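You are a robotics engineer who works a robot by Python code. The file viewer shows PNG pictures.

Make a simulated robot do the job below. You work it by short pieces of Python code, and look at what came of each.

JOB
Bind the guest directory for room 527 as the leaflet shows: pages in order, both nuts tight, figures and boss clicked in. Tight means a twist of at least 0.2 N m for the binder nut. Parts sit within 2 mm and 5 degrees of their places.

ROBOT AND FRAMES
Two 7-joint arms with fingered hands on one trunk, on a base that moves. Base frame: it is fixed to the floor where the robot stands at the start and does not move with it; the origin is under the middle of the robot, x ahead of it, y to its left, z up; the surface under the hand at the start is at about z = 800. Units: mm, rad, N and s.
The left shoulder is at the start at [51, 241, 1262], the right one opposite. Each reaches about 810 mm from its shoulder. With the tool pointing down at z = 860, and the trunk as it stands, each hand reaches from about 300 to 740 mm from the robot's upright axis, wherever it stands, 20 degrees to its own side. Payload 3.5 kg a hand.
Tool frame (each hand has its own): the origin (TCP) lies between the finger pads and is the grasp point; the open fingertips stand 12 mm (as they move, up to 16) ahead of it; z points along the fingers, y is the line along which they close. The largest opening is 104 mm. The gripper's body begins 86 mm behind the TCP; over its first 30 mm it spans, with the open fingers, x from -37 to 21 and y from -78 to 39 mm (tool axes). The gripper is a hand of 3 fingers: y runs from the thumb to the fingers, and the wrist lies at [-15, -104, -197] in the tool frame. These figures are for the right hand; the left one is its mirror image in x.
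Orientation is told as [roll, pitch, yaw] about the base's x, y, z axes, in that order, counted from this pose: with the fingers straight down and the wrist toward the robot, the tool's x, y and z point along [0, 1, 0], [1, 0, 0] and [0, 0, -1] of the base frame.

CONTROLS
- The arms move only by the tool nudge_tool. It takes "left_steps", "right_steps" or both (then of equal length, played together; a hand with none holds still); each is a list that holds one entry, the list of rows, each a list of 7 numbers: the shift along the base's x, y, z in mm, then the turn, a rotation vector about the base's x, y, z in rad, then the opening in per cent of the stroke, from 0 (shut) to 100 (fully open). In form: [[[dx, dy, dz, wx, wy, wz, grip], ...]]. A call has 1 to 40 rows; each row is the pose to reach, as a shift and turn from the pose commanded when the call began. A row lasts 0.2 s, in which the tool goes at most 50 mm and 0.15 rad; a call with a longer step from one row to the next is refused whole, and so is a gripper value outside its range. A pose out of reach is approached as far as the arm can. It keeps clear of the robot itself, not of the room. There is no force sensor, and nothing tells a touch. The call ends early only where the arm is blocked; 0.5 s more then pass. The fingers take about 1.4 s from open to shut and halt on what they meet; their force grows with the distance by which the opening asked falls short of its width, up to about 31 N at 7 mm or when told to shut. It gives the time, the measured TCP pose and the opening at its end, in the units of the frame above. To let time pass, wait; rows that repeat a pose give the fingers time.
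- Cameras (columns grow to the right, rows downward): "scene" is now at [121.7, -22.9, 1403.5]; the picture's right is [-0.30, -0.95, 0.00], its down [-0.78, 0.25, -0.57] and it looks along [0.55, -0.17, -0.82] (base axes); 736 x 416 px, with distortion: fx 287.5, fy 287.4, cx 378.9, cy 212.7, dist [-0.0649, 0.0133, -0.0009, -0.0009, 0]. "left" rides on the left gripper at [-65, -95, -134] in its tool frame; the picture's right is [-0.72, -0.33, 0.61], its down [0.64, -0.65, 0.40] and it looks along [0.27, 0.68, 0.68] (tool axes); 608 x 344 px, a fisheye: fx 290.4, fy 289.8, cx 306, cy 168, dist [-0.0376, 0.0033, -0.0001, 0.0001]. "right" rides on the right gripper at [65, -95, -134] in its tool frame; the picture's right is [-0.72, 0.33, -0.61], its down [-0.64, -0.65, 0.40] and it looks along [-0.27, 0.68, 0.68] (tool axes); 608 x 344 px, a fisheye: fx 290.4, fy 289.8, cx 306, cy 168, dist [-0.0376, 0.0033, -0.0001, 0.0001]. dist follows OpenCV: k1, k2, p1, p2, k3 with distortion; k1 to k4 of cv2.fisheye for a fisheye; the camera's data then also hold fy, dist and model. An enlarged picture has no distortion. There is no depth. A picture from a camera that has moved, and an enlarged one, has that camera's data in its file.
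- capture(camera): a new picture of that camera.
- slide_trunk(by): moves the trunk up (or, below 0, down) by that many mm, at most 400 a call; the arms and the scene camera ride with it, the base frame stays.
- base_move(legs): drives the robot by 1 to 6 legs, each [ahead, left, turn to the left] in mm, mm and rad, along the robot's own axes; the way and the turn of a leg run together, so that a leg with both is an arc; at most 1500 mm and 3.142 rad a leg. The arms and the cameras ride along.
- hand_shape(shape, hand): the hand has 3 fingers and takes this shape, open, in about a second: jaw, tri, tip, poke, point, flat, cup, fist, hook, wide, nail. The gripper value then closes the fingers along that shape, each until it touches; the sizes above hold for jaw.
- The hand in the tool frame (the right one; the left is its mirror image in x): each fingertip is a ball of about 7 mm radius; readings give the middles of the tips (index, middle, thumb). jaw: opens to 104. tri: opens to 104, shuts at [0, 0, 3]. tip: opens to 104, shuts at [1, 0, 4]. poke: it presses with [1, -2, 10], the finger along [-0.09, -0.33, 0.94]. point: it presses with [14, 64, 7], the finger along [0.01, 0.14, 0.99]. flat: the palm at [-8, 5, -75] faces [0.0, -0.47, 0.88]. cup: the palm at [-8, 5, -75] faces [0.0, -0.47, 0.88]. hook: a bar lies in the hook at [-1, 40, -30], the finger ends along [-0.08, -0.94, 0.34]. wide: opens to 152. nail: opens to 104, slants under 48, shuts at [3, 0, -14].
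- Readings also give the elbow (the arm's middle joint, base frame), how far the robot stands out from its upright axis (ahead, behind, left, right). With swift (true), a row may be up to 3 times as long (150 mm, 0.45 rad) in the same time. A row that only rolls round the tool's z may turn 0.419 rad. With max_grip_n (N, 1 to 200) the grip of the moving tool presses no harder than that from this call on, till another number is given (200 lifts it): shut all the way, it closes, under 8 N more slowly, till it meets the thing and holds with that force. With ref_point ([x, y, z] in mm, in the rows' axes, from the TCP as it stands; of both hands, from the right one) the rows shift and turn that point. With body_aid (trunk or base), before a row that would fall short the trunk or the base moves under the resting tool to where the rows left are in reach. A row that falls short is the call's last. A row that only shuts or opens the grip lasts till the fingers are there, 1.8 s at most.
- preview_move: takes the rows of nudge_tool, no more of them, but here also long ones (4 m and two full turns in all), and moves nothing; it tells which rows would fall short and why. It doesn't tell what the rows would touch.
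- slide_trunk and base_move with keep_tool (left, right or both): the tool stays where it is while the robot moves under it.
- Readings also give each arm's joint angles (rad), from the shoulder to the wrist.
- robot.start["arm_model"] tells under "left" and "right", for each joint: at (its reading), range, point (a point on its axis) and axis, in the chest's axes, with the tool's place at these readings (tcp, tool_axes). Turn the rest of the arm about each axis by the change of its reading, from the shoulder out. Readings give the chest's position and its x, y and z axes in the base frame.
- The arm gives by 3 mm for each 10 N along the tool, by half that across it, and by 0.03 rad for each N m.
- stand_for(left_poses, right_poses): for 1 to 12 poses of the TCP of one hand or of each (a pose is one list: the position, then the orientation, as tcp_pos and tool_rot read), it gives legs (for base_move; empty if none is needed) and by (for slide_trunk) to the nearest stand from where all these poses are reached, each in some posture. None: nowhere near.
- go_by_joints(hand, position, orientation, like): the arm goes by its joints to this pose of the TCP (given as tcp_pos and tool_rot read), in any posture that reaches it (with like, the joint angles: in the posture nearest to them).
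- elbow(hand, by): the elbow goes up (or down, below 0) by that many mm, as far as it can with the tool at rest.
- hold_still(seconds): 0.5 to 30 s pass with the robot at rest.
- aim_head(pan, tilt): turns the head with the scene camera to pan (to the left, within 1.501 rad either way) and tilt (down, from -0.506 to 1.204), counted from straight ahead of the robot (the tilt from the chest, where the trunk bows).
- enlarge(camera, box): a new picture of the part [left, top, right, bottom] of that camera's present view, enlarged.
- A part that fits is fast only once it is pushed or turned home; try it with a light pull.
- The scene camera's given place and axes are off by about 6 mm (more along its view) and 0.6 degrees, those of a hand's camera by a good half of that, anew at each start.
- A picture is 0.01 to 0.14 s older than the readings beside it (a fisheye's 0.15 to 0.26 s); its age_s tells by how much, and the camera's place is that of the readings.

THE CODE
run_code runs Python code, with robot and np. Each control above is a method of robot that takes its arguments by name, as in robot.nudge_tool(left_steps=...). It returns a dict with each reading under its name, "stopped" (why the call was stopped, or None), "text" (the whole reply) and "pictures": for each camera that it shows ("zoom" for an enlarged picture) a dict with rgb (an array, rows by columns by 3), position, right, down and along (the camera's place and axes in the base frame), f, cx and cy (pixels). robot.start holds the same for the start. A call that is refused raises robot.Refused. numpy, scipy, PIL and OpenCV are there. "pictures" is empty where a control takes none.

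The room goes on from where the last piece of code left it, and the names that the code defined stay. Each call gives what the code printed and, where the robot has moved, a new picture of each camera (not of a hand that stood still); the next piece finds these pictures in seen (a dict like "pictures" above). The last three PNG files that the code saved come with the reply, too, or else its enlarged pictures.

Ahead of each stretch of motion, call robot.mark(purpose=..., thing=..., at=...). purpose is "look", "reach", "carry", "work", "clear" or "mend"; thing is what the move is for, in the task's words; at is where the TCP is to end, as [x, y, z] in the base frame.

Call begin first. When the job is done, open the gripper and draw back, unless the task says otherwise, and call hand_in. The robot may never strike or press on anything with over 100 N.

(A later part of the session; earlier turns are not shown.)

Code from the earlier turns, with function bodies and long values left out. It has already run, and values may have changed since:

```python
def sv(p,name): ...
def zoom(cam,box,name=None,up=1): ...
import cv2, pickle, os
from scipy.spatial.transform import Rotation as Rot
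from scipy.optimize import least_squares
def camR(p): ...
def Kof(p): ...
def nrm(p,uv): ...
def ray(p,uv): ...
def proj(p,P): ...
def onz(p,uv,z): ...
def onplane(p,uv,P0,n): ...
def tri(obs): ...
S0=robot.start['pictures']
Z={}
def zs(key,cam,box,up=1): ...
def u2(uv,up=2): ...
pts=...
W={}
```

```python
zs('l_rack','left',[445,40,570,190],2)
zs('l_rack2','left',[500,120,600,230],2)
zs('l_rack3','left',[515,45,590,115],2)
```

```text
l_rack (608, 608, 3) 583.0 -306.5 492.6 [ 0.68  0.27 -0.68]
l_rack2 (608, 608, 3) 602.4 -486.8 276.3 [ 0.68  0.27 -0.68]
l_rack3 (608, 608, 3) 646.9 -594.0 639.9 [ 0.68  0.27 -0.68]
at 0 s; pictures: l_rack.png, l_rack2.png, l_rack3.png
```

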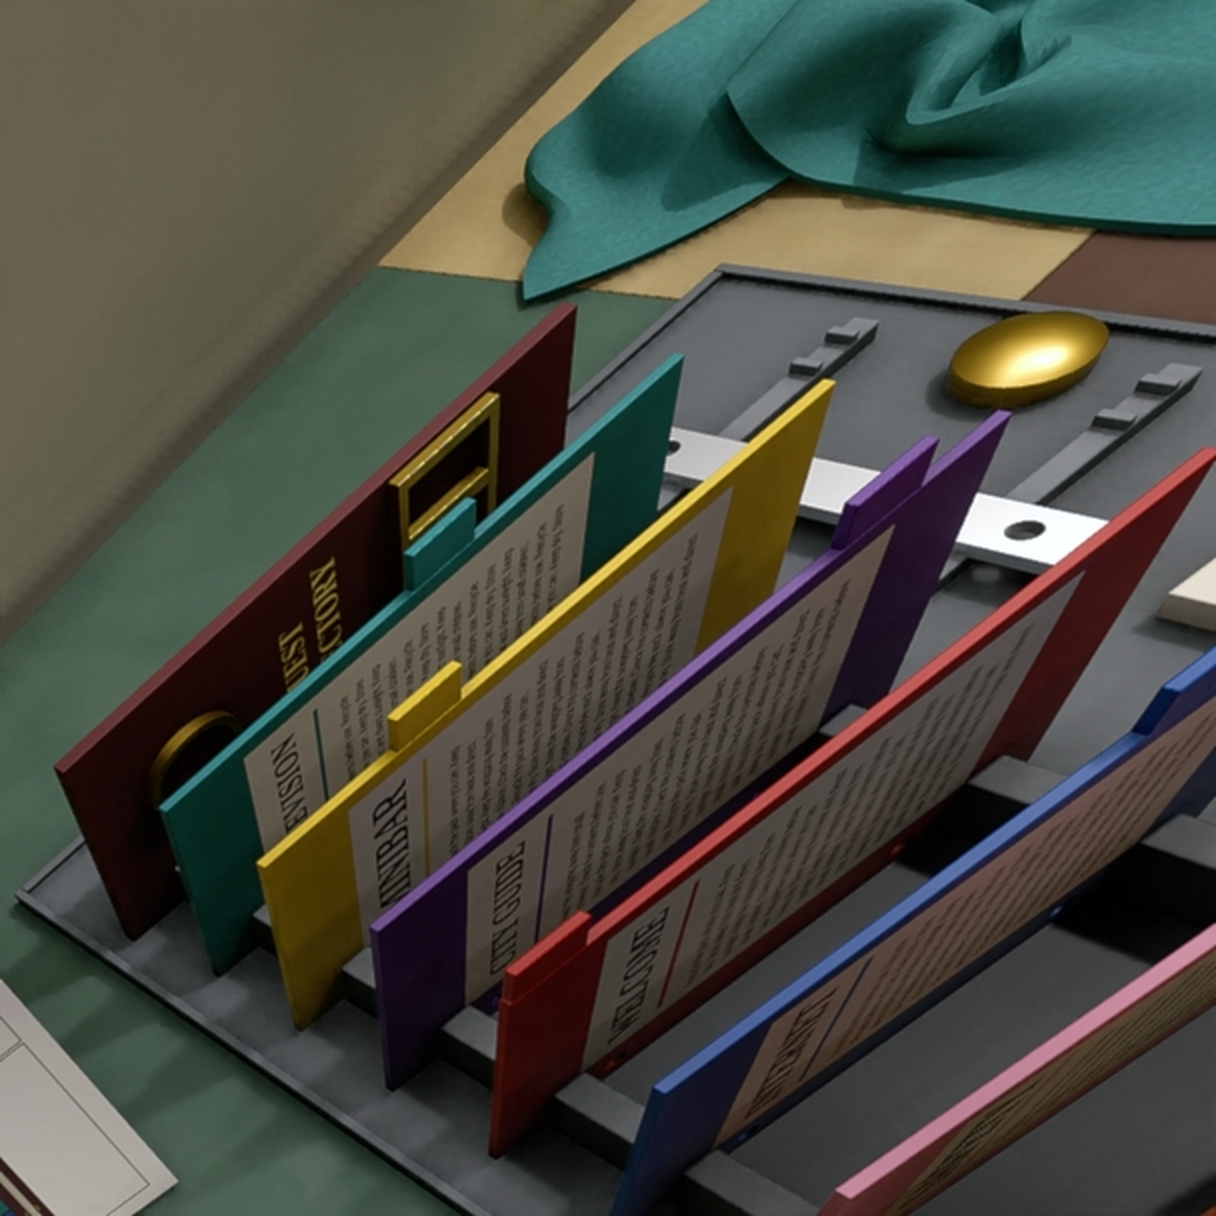

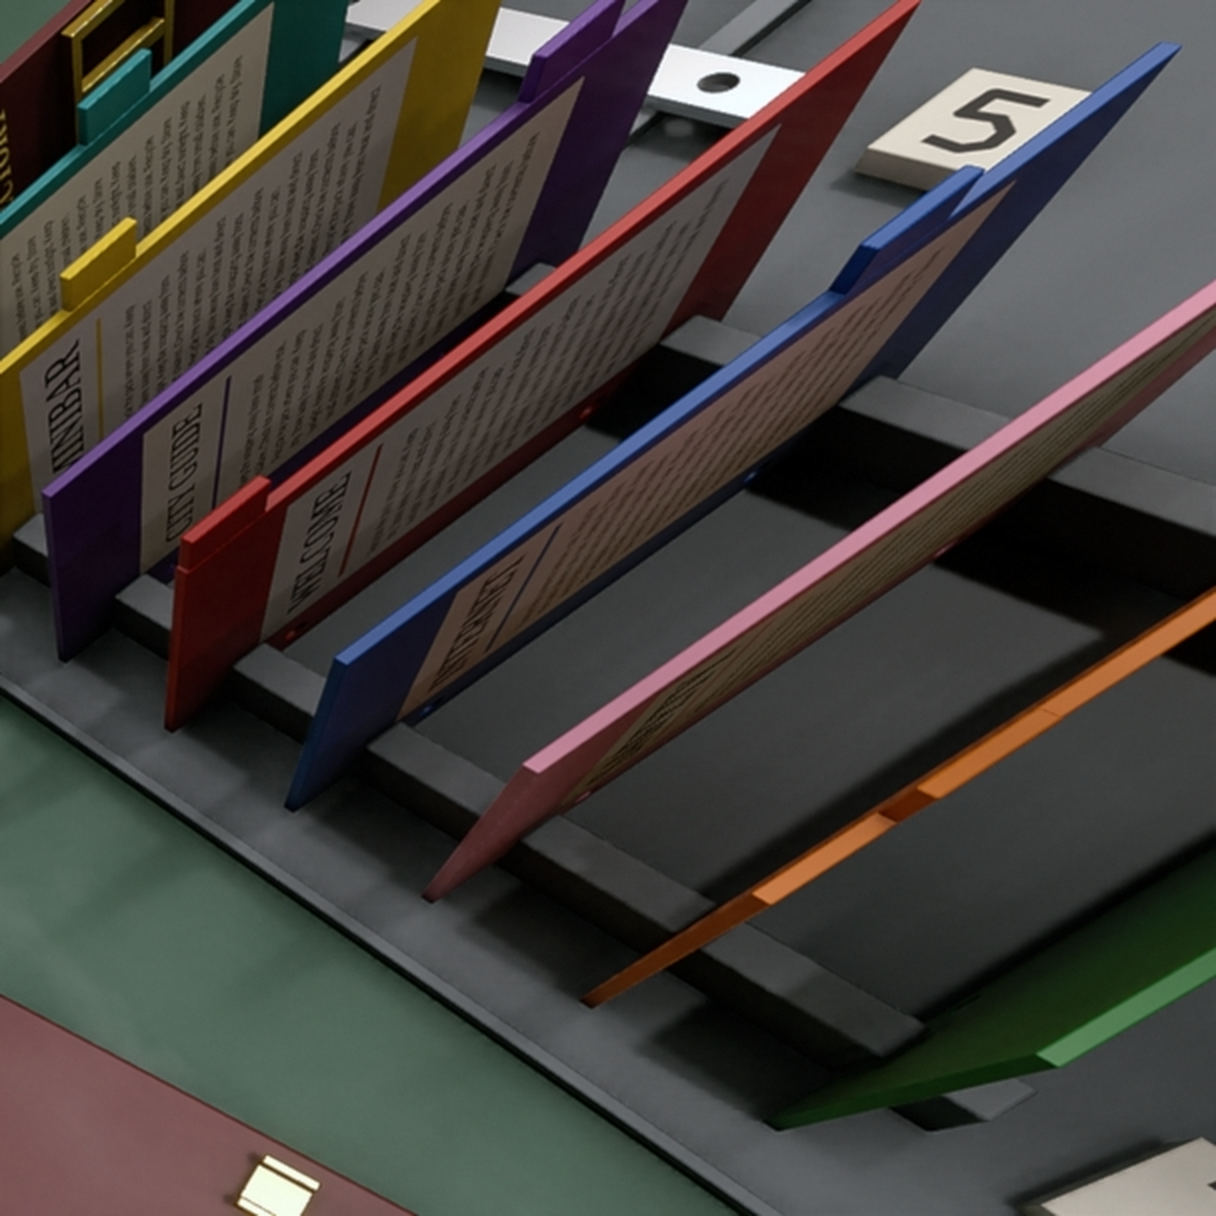

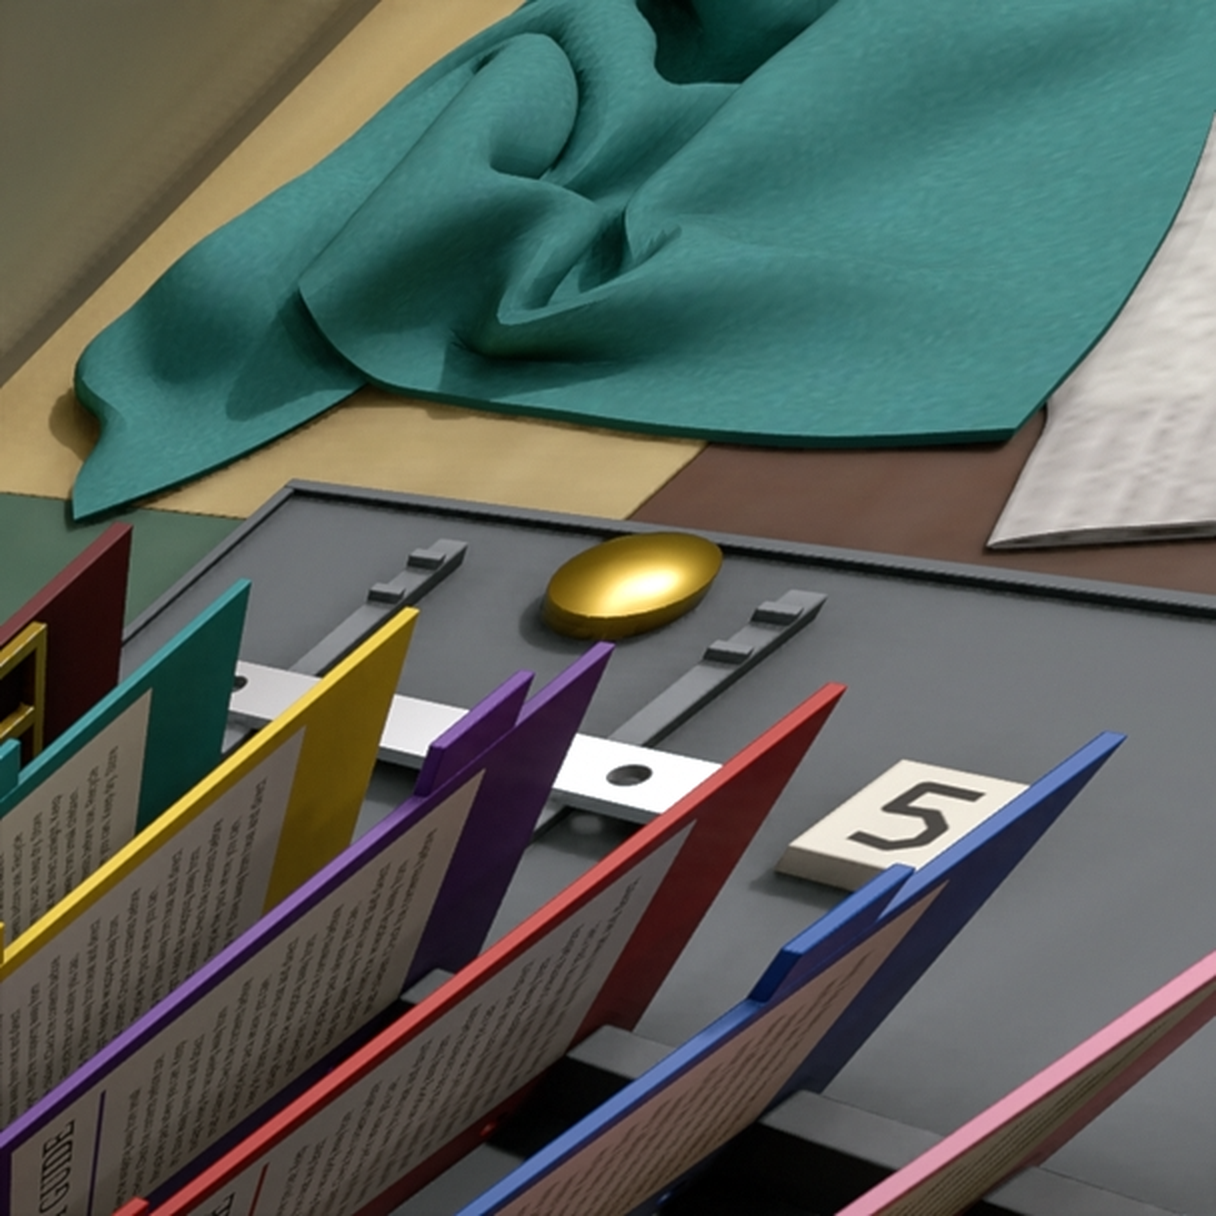

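```python
OB={}  # name -> list of (cam, pic, uv)
def add(key,d,up=2,cam=None):
    cam=cam or {'s':'scene','r':'right','l':'left'}[key[0]]
    for k,q in d.items(): OB.setdefault(k,[]).append((cam,Z[key],u2(q,up)))
for i,c in enumerate(['s_back','r_back','l_back']): add(c,{k:v[i] for k,v in pts.items()})
add('s_rack',dict(cover_tl=(300,119),teal_tl=(335,159),yellow_tl=(359,202),purple_tl=(384,247),red_tabl=(412,263),blue_tl=(439,342),pink_tl=(469,393),orange_tl=(501,449),green_tl=(536,508),
 cover_tr=(637,36),teal_tr=(654,77),yellow_tr=(685,114),purple_tr=(717,155),red_tr=(751,195),blue_tr=(786,239),pink_tabr=(831,255),orange_tr=(865,332),green_tr=(907,384),
 cover_bl=(321,309),teal_bl=(353,343),yellow_bl=(375,384),purple_bl=(396,426),red_bl=(420,469),blue_bl=(444,516),pink_bl=(470,565),orange_bl=(497,615),green_bl=(526,669),
 nut1=(882,580),pentip=(925,385),t7a=(633,678),t7b=(651,712),t7c=(594,729),t7d=(577,692),t2a=(748,620),t2b=(803,644),t2c=(784,677),t2d=(729,651),trayFR=(765,121),trayFL=(276,259),leafBR=(265,441)))
add('r_rack',dict(cover_tl=(770,147),teal_tl=(746,200),yellow_tl=(709,238),purple_tl=(666,281),red_tabl=(644,290),blue_tl=(566,380),pink_tl=(504,439),orange_tl=(433,510),green_tl=(350,594),
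 cover_tr=(1119,485),teal_tr=(1087,524),yellow_tr=(1073,573),purple_tr=(1055,625),pink_tabr=(1026,801),orange_tr=(965,908),green_tr=(934,1003),green_bl=(235,808),
 nut1=(707,1171),pentip=(989,1051),t7a=(314,954),t7b=(252,1011),t7c=(164,950),t7d=(228,892),t2a=(452,1053),t2b=(526,1046),t2c=(538,1136),t2d=(462,1149),leafBR=(395,360)))
add('l_rack',dict(cover_tl=(63,772),teal_tl=(167,812),yellow_tl=(266,868),purple_tl=(380,932),red_tabl=(514,979),blue_tl=(665,1094),pink_tl=(849,1203),cover_tr=(577,306),teal_tr=(684,356),yellow_tr=(836,382),purple_tr=(1011,413),
 cover_bl=(133,938),teal_bl=(219,976),yellow_bl=(300,1032),purple_bl=(391,1090),red_bl=(497,1158),trayFR=(721,264),trayFL=(16,893),leafBR=(177,1182)))
add('l_rack2',dict(orange_tl=(769,905),green_tl=(1058,1067),blue_tr=(1181,45),blue_bl=(295,810),pink_bl=(433,902),orange_bl=(594,1006),green_bl=(779,1129)))
add('l_rack3',dict(red_tr=(847,686)))
CAL={'scene':np.zeros(6),'right':np.zeros(6),'left':np.zeros(6)}
def fix(p,cam,cal=None):
    c=(cal or CAL)[cam]; R=camR(p); R2=R@Rot.from_rotvec(c[3:]).as_matrix()
    q=dict(p); q['position']=np.array(p['position'])+R@c[:3]; q['right'],q['down'],q['along']=R2.T; return q
def ba(extra=None,verbose=True):
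    names=[k for k,v in OB.items() if len(v)>=2]
    X0=np.array([tri([(fix(p,c),uv) for c,p,uv in OB[k]])[0] for k in names])
    cams=list(CAL); sig={'scene':[4,4,6,.007,.007,.007],'right':[2.5,2.5,3,.004,.004,.004],'left':[2.5,2.5,3,.004,.004,.004]}
    pre=[(i,c,camR(p),np.array(p['position']),nrm(p,uv)[0]) for i,k in enumerate(names) for c,p,uv in OB[k]]
    I=np.array([a[0] for a in pre]); C=np.array([cams.index(a[1]) for a in pre]); RR=np.array([a[2] for a in pre]); PP=np.array([a[3] for a in pre]); D=np.array([a[4]/np.linalg.norm(a[4]) for a in pre])
    def f(x,raw=False):
        cal=x[:18].reshape(3,6); X=x[18:].reshape(-1,3)
        dR=Rot.from_rotvec(cal[:,3:]).as_matrix()
        Y=np.einsum('nji,nj->ni',RR,X[I]-PP)-cal[C,:3]; Y=np.einsum('nji,nj->ni',dR[C],Y)
        e=np.cross(Y,D)
        if raw: return np.linalg.norm(e,axis=1)
        r=[e.ravel()/0.4,(cal/np.array([sig[c] for c in cams])).ravel()]
        if extra: r.append(np.array(extra(dict(zip(names,X)))))
        return np.concatenate(r)
    s=least_squares(f,np.r_[np.concatenate([CAL[c] for c in cams]),X0.ravel()],loss='soft_l1',x_scale='jac')
    for i,c in enumerate(cams): CAL[c]=s.x[6*i:6*i+6]
    e=f(s.x,True); out=dict(zip(names,s.x[18:].reshape(-1,3)))
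    if verbose:
        for c in cams: print(c,CAL[c][:3],np.degrees(CAL[c][3:]))
        for i,k in enumerate(names): print(k,out[k],e[I==i])
    return out
def extra(P):
    r=[]
    zb=np.mean([P[k][2] for k in ['TL','TR','BL','BR']])
    r+=[(P[k][2]-zb)/0.3 for k in ['TL','TR','BL','BR','baseT','baseB']]
    bl=[P[k][2] for k in P if k.endswith('_bl')]; r+=list((np.array(bl)-np.mean(bl))/0.5)
    r+=list((P['postT']-P['baseT'])[:2]/.3)+list((P['postB']-P['baseB'])[:2]/.3)
    r+=[(np.linalg.norm(P['postT']-P['postB'])-100)/0.5]
    return r
W=ba(extra)
```

```text
scene [ 3.29 -2.94 -0.69] [0.05 0.25 0.34]
right [-5.98 -2.58 -1.5 ] [ 0.12  0.24 -0.23]
left [ 2.5  -0.96 -0.32] [ 0.07 -0.2  -0.03]
TL [545.73 141.96 816.34] [0.13 0.44 0.62]
TR [617.22 -27.11 816.32] [0.2  1.11 0.4 ]
BR [ 435.7  -103.24  816.48] [0.59 0.97 0.1 ]
BL [364.44  64.97 816.4 ] [0.51 0.25 0.2 ]
postT [506.34 109.3  858.18] [0.35 0.48 0.27]
postB [415.93  71.19 858.78] [0.6  0.31 0.11]
baseT [506.33 109.34 816.46] [0.37 0.97 0.49]
baseB [416.21  71.38 816.5 ] [0.32 0.72 0.86]
cover_tl [ 728.45 -130.19  955.59] [0.32 0.26 0.27]
teal_tl [ 694.6  -139.98  952.2 ] [0.89 0.42 0.38]
yellow_tl [ 660.1  -143.29  951.56] [0.5  0.4  0.33]
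purple_tl [ 625.52 -146.54  950.64] [0.6  0.27 0.22]
red_tabl [ 590.76 -150.19  968.1 ] [1.08 0.28 0.27]
blue_tl [ 556.19 -152.78  950.54] [0.31 0.15 0.14]
pink_tl [ 520.91 -155.49  951.27] [0.34 0.27 0.57]
orange_tl [ 486.39 -158.93  950.78] [0.06 0.04 0.05]
green_tl [ 451.48 -162.44  950.54] [0.2  0.17 0.09]
cover_tr [ 745.99 -326.74  954.4 ] [1.12 0.68 0.27]
teal_tr [ 711.98 -323.4   950.  ] [0.34 0.24 0.09]
yellow_tr [ 677.35 -327.12  949.78] [0.12 0.02 0.11]
purple_tr [ 642.69 -330.22  949.26] [0.79 0.53 0.37]
red_tr [ 608.14 -334.15  948.58] [0.21 0.2 ]
blue_tr [ 573.35 -337.39  948.23] [0.6  0.52]
pink_tabr [ 534.89 -336.94  970.1 ] [0.03 0.03]
orange_tr [ 499.56 -340.66  952.93] [0.15 0.14]
green_tr [ 465.52 -344.07  951.98] [0.39 0.4 ]
cover_bl [ 729.73 -129.97  819.77] [0.9  0.63]
teal_bl [ 695.69 -139.97  819.91] [0.14 0.12]
yellow_bl [ 660.3  -142.85  819.78] [0.56 0.43]
purple_bl [ 626.09 -146.09  819.64] [0.33 0.21]
red_bl [ 590.96 -149.75  819.91] [0.13 0.1 ]
blue_bl [ 556.02 -152.93  819.78] [0.34 0.31]
pink_bl [ 520.95 -156.01  819.71] [0.2  0.16]
orange_bl [ 486.37 -159.44  819.88] [0.2 0.2]
green_bl [ 451.4  -162.28  819.99] [0.37 0.86 0.22]
nut1 [ 440.63 -352.29  828.09] [0.19 0.19]
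pentip [ 564.8  -449.84  814.26] [0.16 0.16]
t7a [ 424.97 -208.45  829.4 ] [0.07 0.08]
t7b [ 399.53 -206.7   838.95] [0.53 0.55]
t7c [ 401.1  -178.76  835.37] [0.53 0.51]
t7d [ 424.73 -179.09  831.71] [0.17 0.17]
t2a [ 403.68 -250.22  890.96] [1.42 2.85]
t2b [ 410.38 -288.12  847.39] [ 2.18 25.34]
t2c [ 446.82 -316.52  740.83] [1.45 3.32]
t2d [ 388.06 -269.37  879.46] [31.46  1.48]
trayFR [ 812.27 -461.93  819.04] [0.3  0.29]
trayFL [ 779.88 -113.4   820.84] [0.14 0.14]
leafBR [641.34 -73.29 815.74] [0.14 0.3  0.17]
at 0 s; pictures: none, as the robot has not moved
```

```python
for k in ['t2a','t2b','t2c','t2d']: OB[k]=[o for o in OB[k] if o[0]!='right']
add('r_rack',dict(t2d=(452,1053),t2a=(526,1046),t2b=(538,1136),t2c=(462,1149)))
def extra(P):
    r=[]
    zb=np.mean([P[k][2] for k in ['TL','TR','BL','BR']])
    r+=[(P[k][2]-zb)/0.3 for k in ['TL','TR','BL','BR','baseT','baseB']]
    bl=[P[k][2] for k in P if k.endswith('_bl')]; r+=list((np.array(bl)-np.mean(bl))/0.5)
    r+=list((P['postT']-P['baseT'])[:2]/.3)+list((P['postB']-P['baseB'])[:2]/.3)
    return r
W=ba(extra)
R0=np.array([[0,1,0],[1,0,0],[0,0,-1.]]).T
def rpy2R(rpy): return Rot.from_euler('xyz',rpy).as_matrix()@R0
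def R2rpy(R): return Rot.from_matrix(R@R0.T).as_euler('xyz')
AM=robot.start['arm_model']
ST=dict(robot.start)
def fk(hand,q,st=None,pts=False):
    st=st or ST; m=AM[hand]; R=np.eye(3); t=np.zeros(3); P=[]
    for i in range(7):
        a=np.array(m['axis'][i]); a=a/np.linalg.norm(a); p=np.array(m['point'][i])
        P.append(R@p+t)
        Ri=Rot.from_rotvec(a*(q[i]-m['at'][i])).as_matrix(); t=t+R@(p-Ri@p); R=R@Ri
    C=np.array(st['chest axes']).T; c=np.array(st['chest position'])
    pos=C@(R@np.array(m['tcp'])+t)+c; Rt=C@R@np.array(m['tool_axes']).T
    if pts: return pos,Rt,np.array([C@p+c for p in P])
    return pos,Rt
def ik(hand,pos,R,q0,st=None,w=0.5):
    rg=np.array(AM[hand]['range']); q0=np.clip(q0,rg[:,0]+1e-3,rg[:,1]-1e-3)
    def f(q):
        p,Rt=fk(hand,q,st); return np.r_[p-pos,200*Rot.from_matrix(Rt@R.T).as_rotvec(),w*(q-q0)]
    s=least_squares(f,q0,bounds=(rg[:,0],rg[:,1])); return s.x,np.linalg.norm(s.fun[:6])
for h in ['left','right']:
    p,R,P=fk(h,ST[h+'_joint angles'],pts=True); print(p,ST[h+'_tcp_pos'],R2rpy(R)); print(P, (P[-1]-p)@R)
```

```text
scene [ 2.66 -3.1  -1.06] [0.03 0.33 0.34]
right [-5.75 -1.84 -1.58] [ 0.16  0.24 -0.22]
left [ 2.16 -1.08 -0.12] [ 0.06 -0.13 -0.04]
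TL [545.59 141.82 816.13] [0.09 0.45 0.71]
TR [617.12 -27.36 816.09] [0.16 1.01 0.44]
BR [ 435.54 -103.52  816.25] [0.55 0.92 0.1 ]
BL [364.23  64.84 816.15] [0.41 0.16 0.21]
postT [506.06 109.06 858.22] [0.31 0.49 0.18]
postB [415.93  71.2  858.26] [0.61 0.47 0.09]
baseT [506.11 109.15 816.26] [0.31 1.01 0.41]
baseB [416.12  71.34 816.24] [0.36 0.58 0.75]
cover_tl [ 728.51 -130.42  955.45] [0.24 0.28 0.29]
teal_tl [ 694.7  -140.24  952.06] [0.79 0.42 0.43]
yellow_tl [ 660.21 -143.55  951.35] [0.47 0.41 0.35]
purple_tl [ 625.62 -146.81  950.4 ] [0.62 0.26 0.22]
red_tabl [ 590.88 -150.45  967.83] [1.07 0.25 0.28]
blue_tl [ 556.26 -153.06  950.25] [0.38 0.19 0.15]
pink_tl [ 520.96 -155.76  950.95] [0.38 0.33 0.57]
orange_tl [ 486.41 -159.21  950.46] [0.12 0.05 0.07]
green_tl [ 451.44 -162.73  950.22] [0.07 0.06 0.07]
cover_tr [ 746.12 -327.17  954.25] [1.17 0.74 0.3 ]
teal_tr [ 712.1  -323.84  949.84] [0.34 0.21 0.11]
yellow_tr [ 677.47 -327.59  949.59] [0.12 0.03 0.12]
purple_tr [ 642.79 -330.69  949.08] [0.8  0.51 0.37]
red_tr [ 608.19 -334.6   948.44] [0.22 0.21]
blue_tr [ 573.36 -337.82  948.13] [0.62 0.54]
pink_tabr [ 535.57 -337.83  969.26] [0.06 0.06]
orange_tr [ 500.05 -341.52  952.12] [0.09 0.09]
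green_tr [ 465.76 -344.8   951.38] [0.31 0.31]
cover_bl [ 729.71 -130.31  819.47] [0.86 0.63]
teal_bl [ 695.67 -140.33  819.59] [0.11 0.09]
yellow_bl [ 660.26 -143.2   819.47] [0.58 0.44]
purple_bl [ 626.05 -146.44  819.34] [0.34 0.22]
red_bl [ 590.9  -150.09  819.61] [0.12 0.1 ]
blue_bl [ 555.93 -153.27  819.49] [0.36 0.32]
pink_bl [ 520.85 -156.34  819.42] [0.21 0.17]
orange_bl [ 486.24 -159.76  819.6 ] [0.23 0.23]
green_bl [ 451.24 -162.61  819.71] [0.31 0.82 0.22]
nut1 [ 440.44 -352.75  827.95] [0.22 0.23]
pentip [ 563.12 -448.98  816.25] [0.08 0.09]
t7a [ 424.93 -208.86  828.88] [0.1 0.1]
t7b [ 399.49 -207.1   838.38] [0.58 0.6 ]
t7c [ 401.06 -179.11  834.78] [0.58 0.56]
t7d [ 424.71 -179.45  831.17] [0.2 0.2]
t2a [ 439.53 -277.05  827.6 ] [0.22 0.23]
t2b [ 418.07 -296.89  827.75] [0.44 0.53]
t2c [ 402.17 -278.89  829.85] [0.04 0.04]
t2d [ 423.23 -258.88  831.48] [0.15 0.15]
trayFR [ 812.5  -462.84  818.56] [0.33 0.32]
trayFL [ 780.01 -113.8   820.33] [0.11 0.11]
leafBR [641.22 -73.56 815.63] [0.24 0.34 0.15]
[ 576.8    43.51 1209.59] [576.3, 43.3, 1210.5] [-0. -0. -0.]
[[  51.43  174.5  1261.79]
 [  51.43  241.5  1261.79]
 [ 136.81  229.5  1234.51]
 [ 342.35  188.72 1195.66]
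 [ 401.34  146.08 1254.52]
 [ 472.28   58.73 1406.74]
 [ 505.35   58.7  1362.85]] [  15.13  -71.36 -153.31]
[ 383.23 -287.2  1066.57] [382.5, -288.7, 1065.9] [-0. -0.  0.]
[[  51.43 -172.5  1261.79]
 [  51.43 -239.5  1261.79]
 [  73.93 -295.5  1194.31]
 [ 153.49 -426.67 1046.55]
 [ 211.32 -394.4  1112.74]
 [ 278.68 -302.3  1263.8 ]
 [ 311.76 -302.27 1219.92]] [ -15.    -71.42 -153.37]
at 0 s; pictures: none, as the robot has not moved
```

```python
def Rz(a): return Rot.from_euler('z',a).as_matrix()
def rv(v): return Rot.from_rotvec(np.array(v,float)).as_matrix()
D=np.radians
# page frame: columns u (to tab), v (page up), n (front); origin: middle between holes, mid thickness
rack_yaw=D(5.3)
Rrack=Rz(rack_yaw)@np.array([[0,0,1],[0,1,0],[-1,0,0.]]).T
book_yaw=D(22.8)
Rbook=Rz(book_yaw)@np.array([[0,-1,0],[1,0,0],[0,0,1.]]).T
Pbook=(W['postT']+W['postB'])/2
def graspR(phi,lean=0):
    # hand comes from direction (cos phi u - sin phi v); tool y = -n
    z=-np.array([np.cos(phi),-np.sin(phi),0]); y=np.array([0,0,-1.]); x=np.cross(y,z)
    return np.array([x,y,z]).T@rv([lean,0,0])
order=['pink','purple','blue','teal','green','yellow','orange','red','cover']
def page0(c):
    bl=W[c+'_bl']; half=92.5 if c!='cover' else 98.5
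    return bl+Rrack@np.array([11,-half,-1.5])
q0=np.array(ST['right_joint angles'])
for phi in [45,60,75,90]:
    G=graspR(D(phi)); g=np.array([100,-75,0.])
    print('phi',phi)
    for c in ['green','pink','teal','cover']:
        p=page0(c)+Rrack@g; R=Rrack@G
        q,e=ik('right',p,R,q0); P=fk('right',q,pts=True)[2]; print(c,p,q,round(e,1),'elbow',P[3],'wr',P[5])
    Rb=Rbook@rv([0,-D(6),0]); p=Pbook+[0,0,-8]+Rb@g
    q,e=ik('right',p,Rb@G,q); P=fk('right',q,pts=True)[2]; print('book',p,q,round(e,1),'elbow',P[3],'wr',P[5],'cam',p+Rb@G@[65,-95,-134])
```

```text
phi 45
green [ 468.21 -329.26  930.71] [ 0.3   0.37  0.45  1.53  1.16 -1.55 -0.13] 0.0 elbow [ 136.52 -361.17  997.71] wr [ 378.03 -488.38 1059.59]
pink [ 537.81 -322.98  930.42] [ 0.54  0.39  0.32  1.23  1.11 -1.46 -0.19] 0.0 elbow [ 196.7  -362.63 1026.17] wr [ 447.64 -482.1  1059.31]
teal [ 712.63 -306.98  930.59] [ 1.21  0.33  0.08  0.2   1.06 -0.98 -0.52] 44.4 elbow [ 319.79 -340.32 1163.84] wr [ 567.76 -433.48 1073.42]
cover [ 747.23 -302.93  930.47] [ 1.22  0.31 -0.04  0.2   1.15 -0.88 -0.48] 65.6 elbow [ 323.98 -330.83 1166.12] wr [ 575.8  -415.22 1077.79]
book [430.4  -30.61 860.7 ] [ 0.87  0.01 -0.02  0.03  1.29 -1.28  0.92] 127.5 elbow [ 285.23 -242.79 1069.17] wr [ 469.54 -246.57  858.56] cam [ 435.8  -169.37  969.88]
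phi 60
green [ 468.21 -329.26  930.71] [ 0.38  0.33  0.56  1.31  1.28 -1.63 -0.19] 0.0 elbow [ 154.68 -352.12 1000.19] wr [ 380.64 -516.5  1016.35]
pink [ 537.81 -322.98  930.42] [ 0.62  0.37  0.45  0.96  1.22 -1.53 -0.29] 0.0 elbow [ 215.44 -359.32 1037.02] wr [ 450.24 -510.22 1016.06]
teal [ 712.63 -306.98  930.59] [ 1.15  0.37 -0.04  0.2   1.43 -1.01 -0.5 ] 62.1 elbow [ 310.88 -348.17 1149.3 ] wr [ 550.6  -448.58 1045.43]
cover [ 747.23 -302.93  930.47] [ 1.17  0.34 -0.05  0.2   1.4  -0.92 -0.47] 82.3 elbow [ 316.02 -338.87 1152.72] wr [ 560.48 -430.69 1051.98]
book [430.4  -30.61 860.7 ] [ 0.72 -0.01  0.1   0.03  1.59 -1.14  0.66] 151.4 elbow [ 252.71 -238.44 1035.38] wr [ 402.48 -232.77  798.99] cam [ 397.04 -166.87  968.06]
phi 75
green [ 468.21 -329.26  930.71] [ 0.45  0.32  0.65  1.05  1.37 -1.71 -0.23] 0.0 elbow [ 173.53 -350.31 1007.64] wr [ 382.13 -532.51  967.28]
pink [ 537.81 -322.98  930.42] [ 0.76  0.4   0.54  0.55  1.28 -1.59 -0.42] 0.0 elbow [ 240.78 -370.46 1064.88] wr [ 451.72 -526.23  966.99]
teal [ 712.63 -306.98  930.59] [ 1.08  0.39 -0.05  0.2   1.67 -1.05 -0.46] 79.4 elbow [ 301.99 -351.56 1133.58] wr [ 533.5  -455.12 1015.17]
cover [ 747.23 -302.93  930.47] [ 1.11  0.35 -0.04  0.2   1.63 -0.96 -0.43] 98.6 elbow [ 307.93 -342.7  1137.96] wr [ 544.91 -438.09 1023.58]
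book [430.4  -30.61 860.7 ] [ 1.15  0.51 -2.12  1.93  2.86  0.98  1.63] 0.5 elbow [ 284.29 -366.45 1115.37] wr [ 260.8  -129.73  967.86] cam [ 360.3  -154.45  965.36]
phi 90
green [ 468.21 -329.26  930.71] [ 0.55  0.34  0.73  0.72  1.44 -1.77 -0.29] 0.0 elbow [ 194.   -357.73 1022.05] wr [ 382.38 -535.34  915.71]
pink [ 537.81 -322.98  930.42] [ 0.85  0.46  0.55  0.2   1.41 -1.6  -0.51] 14.0 elbow [ 251.81 -385.79 1087.93] wr [ 437.   -521.03  927.45]
teal [ 712.63 -306.98  930.59] [ 1.02  0.37  0.03  0.2   1.8  -1.09 -0.4 ] 95.4 elbow [ 293.4  -350.54 1117.24] wr [ 516.98 -453.18  983.74]
cover [ 747.23 -302.93  930.47] [ 1.05  0.34  0.04  0.2   1.76 -1.   -0.37] 113.7 elbow [ 300.01 -342.3  1122.46] wr [ 529.69 -437.33  993.77]
book [430.4  -30.61 860.7 ] [-0.23 -0.11 -0.45  1.9   2.83  0.72 -0.03] 0.0 elbow [ -18.03 -194.91  970.3 ] wr [238.52 -83.23 963.03] cam [ 328.07 -132.98  961.97]
at 0 s; pictures: none, as the robot has not moved
```

```python
sc=fix(S0['scene'],'scene')
print('table edge',onz(sc,[(196,381),(529,221),(178,230),(415,101)],812))
print('leaflet',onz(sc,[(177,229),(335,184)],812))
rc=fix(S0['right'],'right'); lc=fix(S0['left'],'left')
print('leaf TR',tri([(sc,(307,66)),(lc,(378,84))]))
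def pose6(p,R): return [float(x) for x in list(p)+list(R2rpy(R))]
for phi in [45,60,75,90]:
    G=graspR(D(phi)); g=np.array([100,-75,0.]); L=[]
    for c in ['green','teal','cover']:
        L.append(pose6(page0(c)+Rrack@g,Rrack@G))
    L.append(pose6(page0('cover')+Rrack@g+[0,0,150],Rrack@G))
    Rb=Rbook@rv([0,-D(6),0]); L.append(pose6(Pbook+[0,0,-8]+Rb@g,Rb@G))
    r=robot.stand_for(right_poses=L); print(phi,r['text'])
```

```text
table edge [[ 261.55  282.39  812.  ]
 [ 376.47 -507.86  812.  ]
 [ 622.39  335.22  812.  ]
 [ 934.72 -425.78  812.  ]]
leaflet [[626.33 337.94 812.  ]
 [645.59 -72.15 812.  ]]
leaf TR (array([ 781.5 ,  -68.87, 1072.31]), [1.35, 1.35])
45 legs: [[75.0, -150.0, 0.0], [0.0, 0.0, 0.524]]
by: 0.0
60 legs: [[75.0, -225.0, 0.0], [0.0, 0.0, 0.524]]
by: 0.0
75 legs: [[0.0, -225.0, 0.0], [0.0, 0.0, 0.524]]
by: -200.0
90 legs: [[75.0, -300.0, 0.0], [0.0, 0.0, 0.524]]
by: -100.0
at 0 s; pictures: scene
```

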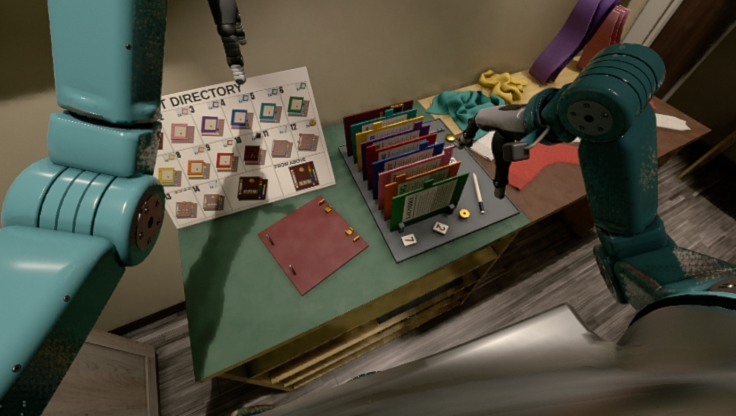

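```python
import time
def rod(a,t):
    K=np.array([[0,-a[2],a[1]],[a[2],0,-a[0]],[-a[1],a[0],0]]); return np.eye(3)+np.sin(t)*K+(1-np.cos(t))*K@K
AMx={h:dict(ax=np.array(AM[h]['axis'])/np.linalg.norm(AM[h]['axis'],axis=1)[:,None],pt=np.array(AM[h]['point']),at=np.array(AM[h]['at']),tcp=np.array(AM[h]['tcp']),T=np.array(AM[h]['tool_axes']).T,rg=np.array(AM[h]['range'])) for h in AM}
def fkJ(h,q):
    m=AMx[h]; R=np.eye(3); t=np.zeros(3); P=np.zeros((7,3)); A=np.zeros((7,3))
    for i in range(7):
        p=m['pt'][i]; P[i]=R@p+t; A[i]=R@m['ax'][i]
        Ri=rod(m['ax'][i],q[i]-m['at'][i]); t=t+R@(p-Ri@p); R=R@Ri
    pos=R@m['tcp']+t; J=np.r_[np.cross(A,pos-P).T,200*A.T]
    return pos,R@m['T'],J,P
def logR(R):
    w=np.array([R[2,1]-R[1,2],R[0,2]-R[2,0],R[1,0]-R[0,1]])/2; s=np.linalg.norm(w); c=(np.trace(R)-1)/2
    return w if s<1e-9 else w/s*np.arctan2(s,c)
def ikf(h,p,R,q,C,c,it=40,ns=0.15):
    p=C.T@(p-c); R=C.T@R; rg=AMx[h]['rg']; mid=rg.mean(1); half=(rg[:,1]-rg[:,0])/2; q=q.copy()
    for k in range(it):
        pos,Rt,J,P=fkJ(h,q); e=np.r_[p-pos,200*logR(R@Rt.T)]
        Ji=J.T@np.linalg.inv(J@J.T+100*np.eye(6)); dq=Ji@e
        if k<it-5:
            x=(q-mid)/half; dq+=(np.eye(7)-Ji@J)@(-ns*np.sign(x)*np.abs(x)**3*2)
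        n=np.abs(dq).max(); q=np.clip(q+dq*min(1,0.4/max(n,1e-9)),rg[:,0],rg[:,1])
    pos,Rt,J,P=fkJ(h,q); e=np.r_[p-pos,200*logR(R@Rt.T)]
    return q,np.linalg.norm(e),np.minimum(q-rg[:,0],rg[:,1]-q).min(),P@C.T+c
C0=np.array(ST['chest axes']).T; c0=np.array(ST['chest position'])
def stand(x,y,hd,dz): return Rz(hd)@C0, Rz(hd)@(c0+[2.9,1.4,0])+[x,y,dz]
def interp(p0,Ra,p1,Rb,n):
    w=Rot.from_matrix(Rb@Ra.T).as_rotvec(); return [(p0+(p1-p0)*s,rv(w*s)@Ra) for s in np.linspace(0,1,n+1)[1:]]
t0=time.time(); res=[]
for phi in [45,60,75]:
  G=graspR(D(phi)); g=np.array([100,-75,0.]); Rb=Rbook@rv([0,-D(6),0])
  KP=[(page0('cover')+Rrack@g,Rrack@G),(page0('green')+Rrack@g,Rrack@G),(page0('green')+Rrack@g+[0,0,150],Rrack@G)]
  KP+=interp(*KP[-1],Pbook+[0,0,-8]+Rb@g,Rb@G,3)
  for y in [-100,-200,-300]:
    x=303-y*0.145-275
    for hd in [0,15,30]:
      for dz in [0,-100,-200]:
        C,c=stand(x,y,D(hd),dz); q=np.array([0.5,0.4,0.3,1.2,1.1,-1.4,-0.2]); E=[];M=[]
        for p,R in KP:
            q,e,m,P=ikf('right',p,R,q,C,c,it=22); E.append(e);M.append(m)
        res.append((max(E)<2,min(M),phi,y,hd,dz,np.round(M,2),q,P[3]))
print(time.time()-t0)
for r in sorted(res,key=lambda r:(-r[0],-r[1]))[:25]: print(r)
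```

```text
7.145778656005859
Traceback (most recent call last):
  File "code15", line 44, in <module>
    for r in sorted(res,key=lambda r:(-r[0],-r[1]))[:25]: print(r)
             ~~~~~~^^^^^^^^^^^^^^^^^^^^^^^^^^^^^^^^
  File "code15", line 44, in <lambda>
    for r in sorted(res,key=lambda r:(-r[0],-r[1]))[:25]: print(r)
                                      ^^^^^
TypeError: The numpy boolean negative, the `-` operator, is not supported, use the `~` operator or the logical_not function instead.
at 0 s; pictures: none, as the robot has not moved
```

```python
for r in sorted(res,key=lambda r:(-int(r[0]),-r[1]))[:25]: print(*r)
zs('a','right',[0,220,130,344],1)
```

```text
True 0.16280192330868015 45 -100 0 -100 [0.22 0.4  0.34 0.16 0.18 0.37] [ 0.05 -0.03 -0.5   2.12  0.43 -1.39  2.49] [ 112.35 -314.18  860.18]
True 0.1589995341374788 45 -200 0 0 [0.24 0.41 0.16 0.21 0.45 0.18] [-0.01 -0.22 -0.61  1.65  0.25 -0.98  2.38] [ 107.09 -355.64  970.31]
True 0.10146199691979563 45 -200 0 -100 [0.59 0.21 0.16 0.1  0.25 0.14] [ 0.05 -0.26 -0.68  1.93  0.17 -1.3   2.54] [ 122.54 -343.1   874.34]
True 0.09681746863382967 45 -100 0 -200 [0.52 0.33 0.47 0.19 0.1  0.22] [ 0.29 -0.06 -0.54  2.3   0.46 -1.7   2.74] [ 180.68 -304.33  772.64]
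True 0.08981676305272979 45 -100 15 0 [0.73 0.44 0.19 0.09 0.2  0.4 ] [-0.23 -0.   -0.24  2.02  0.48 -1.05  2.28] [  89.81 -326.79  966.49]
True 0.0658629948679117 60 -100 30 0 [0.73 0.59 0.29 0.07 0.09 0.15] [-0.54 -0.25 -0.04  2.18  0.25 -0.78  2.39] [  43.6  -286.86 1007.84]
True 0.06209179492659006 45 -200 0 -200 [0.65 0.14 0.29 0.13 0.18 0.06] [ 0.23 -0.34 -0.73  2.09  0.15 -1.62  2.71] [ 171.13 -319.67  789.43]
True 0.025258826264743794 60 -200 15 0 [0.73 0.41 0.06 0.03 0.27 0.03] [-0.31 -0.38 -0.41  1.83 -0.12 -0.76  2.55] [  60.64 -319.84  996.56]
True 0.006028673271313734 60 -200 0 -100 [0.54 0.32 0.18 0.04 0.2  0.01] [-0.17 -0.4  -0.72  1.94 -0.19 -1.13  2.65] [  63.56 -304.47  894.13]
True 0.0 45 -100 30 0 [0.85 0.4  0.15 0.   0.07 0.34] [-0.44 -0.04 -0.    2.17  0.52 -0.97  2.27] [  93.06 -333.    986.98]
False 0.2704775009287279 45 -100 0 0 [0.43 0.58 0.35 0.27 0.38 0.39] [-0.03 -0.01 -0.47  1.84  0.49 -1.08  2.28] [  87.95 -322.31  959.38]
False 0.2132729645434018 60 -100 0 0 [0.4  0.76 0.45 0.28 0.35 0.21] [-0.22 -0.19 -0.43  1.88  0.19 -0.92  2.37] [  33.99 -269.87  973.39]
False 0.0935086696563574 60 -100 0 -100 [0.46 0.53 0.4  0.11 0.09 0.18] [-0.16 -0.22 -0.52  2.17  0.07 -1.26  2.53] [  49.81 -259.02  873.15]
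False 0.042009496233953 75 -100 0 -100 [0.4  0.67 0.45 0.1  0.07 0.04] [-0.34 -0.36 -0.6   2.14 -0.28 -1.04  2.67] [   4.03 -216.8   900.15]
False 0.02040762141133523 75 -100 0 0 [0.4  0.77 0.57 0.33 0.37 0.02] [-0.38 -0.38 -0.42  1.85 -0.12 -0.7   2.5 ] [  -3.12 -215.11 1003.6 ]
False 0.020012092609843435 60 -200 0 0 [0.47 0.56 0.24 0.22 0.4  0.02] [-0.21 -0.38 -0.57  1.65 -0.09 -0.79  2.51] [  54.99 -311.34  992.46]
False 0.0 45 -100 15 -100 [0.77 0.25 0.19 0.   0.   0.19] [-0.15 -0.02 -0.27  2.32  0.39 -1.38  2.48] [ 111.73 -314.97  862.18]
False 0.0 45 -100 15 -200 [0.67 0.18 0.32 0.   0.   0.  ] [-1.15  2.41  1.6   2.51  0.8  -1.47  3.  ] [ 425.59 -429.64 1142.36]
False 0.0 45 -100 30 -100 [0.79 0.21 0.15 0.   0.   0.02] [-0.38 -0.04 -0.01  2.5   0.43 -1.31  2.47] [ 107.88 -322.99  879.47]
False 0.0 45 -100 30 -200 [0.71 0.13 0.19 0.   0.   0.  ] [-0.13 -0.03 -0.03  2.51  0.41 -1.78  2.71] [ 171.75 -290.38  761.3 ]
False 0.0 45 -200 15 0 [0.81 0.25 0.   0.   0.26 0.21] [-0.15 -0.19 -0.42  1.85  0.2  -0.97  2.4 ] [ 110.99 -361.14  969.96]
False 0.0 45 -200 15 -100 [0.87 0.03 0.   0.   0.03 0.18] [-0.09 -0.22 -0.5   2.13  0.1  -1.31  2.55] [ 126.18 -345.65  870.55]
False 0.0 45 -200 15 -200 [0.75 0.   0.11 0.   0.   0.  ] [-1.15  2.57  1.68  2.42  0.87 -1.66  3.  ] [ 451.48 -486.12 1152.56]
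False 0.0 45 -200 30 0 [0.98 0.16 0.   0.   0.09 0.21] [-0.31 -0.19 -0.22  2.03  0.2  -0.93  2.42] [ 115.52 -367.42  978.82]
False 0.0 45 -200 30 -100 [0.87 0.   0.   0.   0.   0.18] [-0.24 -0.2  -0.31  2.33  0.08 -1.28  2.57] [ 129.03 -352.67  875.02]
a (608, 608, 3) 314.6 674.6 -66.9 [ 0.68 -0.27 -0.68]
at 0 s; pictures: a.png
```

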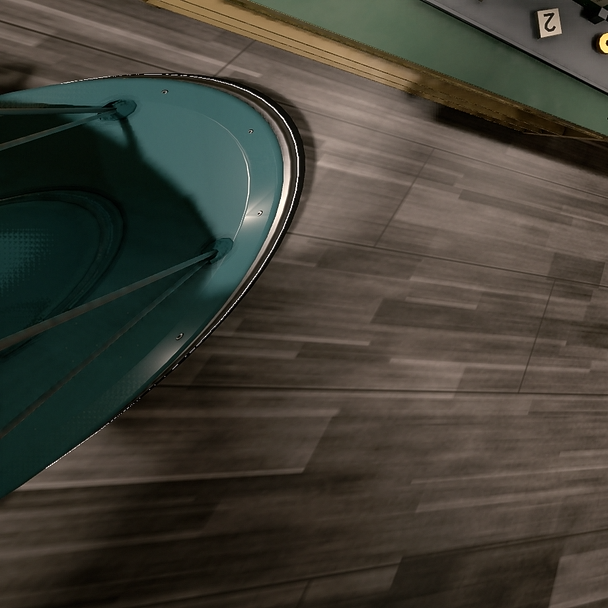

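```python
CMD={h:(np.array(ST[h+'_tcp_pos'],float),rpy2R(ST[h+'_tool_rot'])) for h in ['left','right']}
def rows_of(h,poses,grip=100):
    p0,Ra=CMD[h]; out=[]
    for i,pr in enumerate(poses):
        g=pr[2] if len(pr)>2 else grip
        out.append([float(x) for x in list(pr[0]-p0)+list(Rot.from_matrix(pr[1]@Ra.T).as_rotvec())+[g]])
    return out
def emu(p,R,x,y,hd,dz):
    Q=Rz(-hd); return Q@(p-[x,y,dz])+[-2.9,-1.4,0],Q@R
def keyposes(phi,c,g=np.array([100,-78,0.])):
    G=graspR(D(phi)); Rb=Rbook@rv([0,-D(6),0]); pg=page0(c)+Rrack@g; Rg=Rrack@G
    KP=[(pg-Rg[:,2]*60,Rg),(pg,Rg),(pg+[0,0,160],Rg)]
    pb=Pbook+[0,0,-8]+Rb@g
    KP+=interp(*KP[-1],pb+[0,0,130],Rb@G,3)+[(pb,Rb@G)]
    return KP
for st in [(42,-100,0,-100),(42,-100,D(12),-50)]:
  for c in ['pink','cover']:
    KP=[emu(p,R,*st) for p,R in keyposes(52,c)]
    r=robot.preview_move(right_steps=[rows_of('right',KP)]); print(st,c,r['text'])
print({k:v for k,v in r.items() if k not in('text','pictures')})
```

```text
(42, -100, 0, -100) pink every row is in reach
right fingertips at the last pose, as now bent (base frame): [[392.0, 61.0, 904.0], [378.0, 70.0, 902.0], [381.0, 74.0, 1020.0]]
(42, -100, 0, -100) cover right hand would fall short: row 1, 2, 3 (row 1: the arm is stretched; short by 19.0 mm and 0.052 rad; another posture of the arm reaches the last pose; with body_aid the robot looks for a place from which the rows are in reach)
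right fingertips at the last pose, as now bent (base frame): [[392.0, 61.0, 904.0], [378.0, 70.0, 902.0], [381.0, 74.0, 1020.0]]
(42, -100, np.float64(0.20943951023931956), -50) pink right hand would fall short: row 5, 6 (row 5: joint 4 at its end (1 is at the shoulder); short by 28.0 mm and 0.157 rad; another posture of the arm reaches the last pose; with body_aid the robot looks for a place from which the rows are in reach)
right fingertips at the last pose, as now bent (base frame): [[396.0, -22.0, 854.0], [384.0, -10.0, 852.0], [389.0, -7.0, 970.0]]
(42, -100, np.float64(0.20943951023931956), -50) cover every row is in reach
right fingertips at the last pose, as now bent (base frame): [[396.0, -22.0, 854.0], [384.0, -10.0, 852.0], [389.0, -7.0, 970.0]]
{'stopped': None, 'every row is in reach': '', 'right fingertips at the last pose, as now bent (base frame)': [[396.0, -22.0, 854.0], [384.0, -10.0, 852.0], [389.0, -7.0, 970.0]]}
at 0 s; pictures: scene
```

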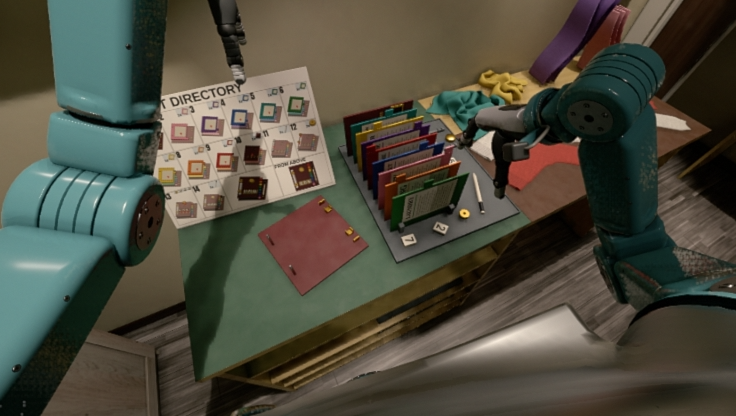

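```python
def keyposes(phi,c,g=np.array([100,-78,0.])):
    G=graspR(D(phi)); Rb=Rbook@rv([0,-D(6),0]); pg=page0(c)+Rrack@g; Rg=Rrack@G
    KP=[(pg-Rg[:,2]*50,Rg),(pg,Rg),(pg+[0,0,155],Rg)]
    pb=Pbook+[0,0,-8]+Rb@g
    KP+=interp(*KP[-1],np.array([520,-90,1040.]),Rb@G,3)+[(pb+[20,5,130],Rb@G),(pb,Rb@G)]
    return KP
for st in [(45,-110,D(6),-70),(50,-130,D(8),-40),(50,-140,D(12),0),(45,-100,D(10),-60)]:
  for c in ['green','pink','cover']:
    KP=keyposes(52,c); C,cc=stand(*st); q=np.array([0.5,0.4,0.3,1.2,1.1,-1.4,-0.2]); M=[]
    for p,R in KP:
        q,e,m,P=ikf('right',p,R,q,C,cc,it=22); M.append(m if e<2 else -e)
    r=robot.preview_move(right_steps=[rows_of('right',[emu(p,R,*st) for p,R in KP])]); print(np.array(st),c,np.array(M),q,P[3],r['text'].split('\n')[0][:170])
```

```text
[  45.  -110.     0.1  -70. ] green [0.47 0.42 0.27 0.15 0.14 0.14 0.16 0.28] [-0.17 -0.12 -0.42  2.15  0.23 -1.22  2.45] [  69.62 -297.57  896.94] every row is in reach
[  45.  -110.     0.1  -70. ] pink [0.7  0.65 0.51 0.33 0.23 0.14 0.16 0.28] [-0.17 -0.12 -0.42  2.15  0.23 -1.22  2.45] [  69.62 -297.57  896.94] every row is in reach
[  45.  -110.     0.1  -70. ] cover [0.37 0.53 0.7  0.83 0.52 0.14 0.16 0.28] [-0.17 -0.12 -0.42  2.15  0.23 -1.22  2.45] [  69.62 -297.57  896.94] every row is in reach
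[  50.   -130.      0.14  -40.  ] green [0.43 0.41 0.19 0.1  0.11 0.25 0.17 0.25] [-0.21 -0.15 -0.42  2.06  0.2  -1.1   2.43] [  67.34 -310.68  930.8 ] every row is in reach
[  50.   -130.      0.14  -40.  ] pink [0.66 0.63 0.43 0.27 0.2  0.25 0.17 0.25] [-0.21 -0.15 -0.42  2.06  0.2  -1.1   2.43] [  67.34 -310.68  930.8 ] every row is in reach
[  50.   -130.      0.14  -40.  ] cover [0.59 0.65 0.77 0.88 0.49 0.24 0.17 0.25] [-0.21 -0.15 -0.42  2.06  0.2  -1.1   2.43] [  67.34 -310.68  930.8 ] every row is in reach
[  50.   -140.      0.21    0.  ] green [0.46 0.45 0.16 0.08 0.1  0.25 0.19 0.24] [-0.26 -0.16 -0.36  1.96  0.22 -0.94  2.38] [  68.09 -320.01  973.87] every row is in reach
[  50.   -140.      0.21    0.  ] pink [0.67 0.66 0.39 0.24 0.19 0.25 0.19 0.24] [-0.26 -0.16 -0.36  1.96  0.22 -0.94  2.38] [  68.09 -320.01  973.87] every row is in reach
[  50.   -140.      0.21    0.  ] cover [0.64 0.66 0.81 0.83 0.46 0.25 0.19 0.24] [-0.26 -0.16 -0.36  1.96  0.22 -0.94  2.38] [  68.09 -320.01  973.87] every row is in reach
[  45.   -100.      0.17  -60.  ] green [0.47 0.42 0.25 0.12 0.08 0.16 0.09 0.3 ] [-0.23 -0.1  -0.34  2.19  0.27 -1.18  2.43] [  66.16 -297.95  909.19] every row is in reach
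[  45.   -100.      0.17  -60.  ] pink [0.69 0.64 0.48 0.28 0.17 0.16 0.09 0.3 ] [-0.23 -0.1  -0.34  2.19  0.27 -1.18  2.43] [  66.16 -297.95  909.19] every row is in reach
[  45.   -100.      0.17  -60.  ] cover [0.54 0.66 0.7  0.86 0.46 0.15 0.09 0.3 ] [-0.23 -0.1  -0.34  2.19  0.27 -1.18  2.43] [  66.16 -297.95  909.19] every row is in reach
at 0 s; pictures: scene
```

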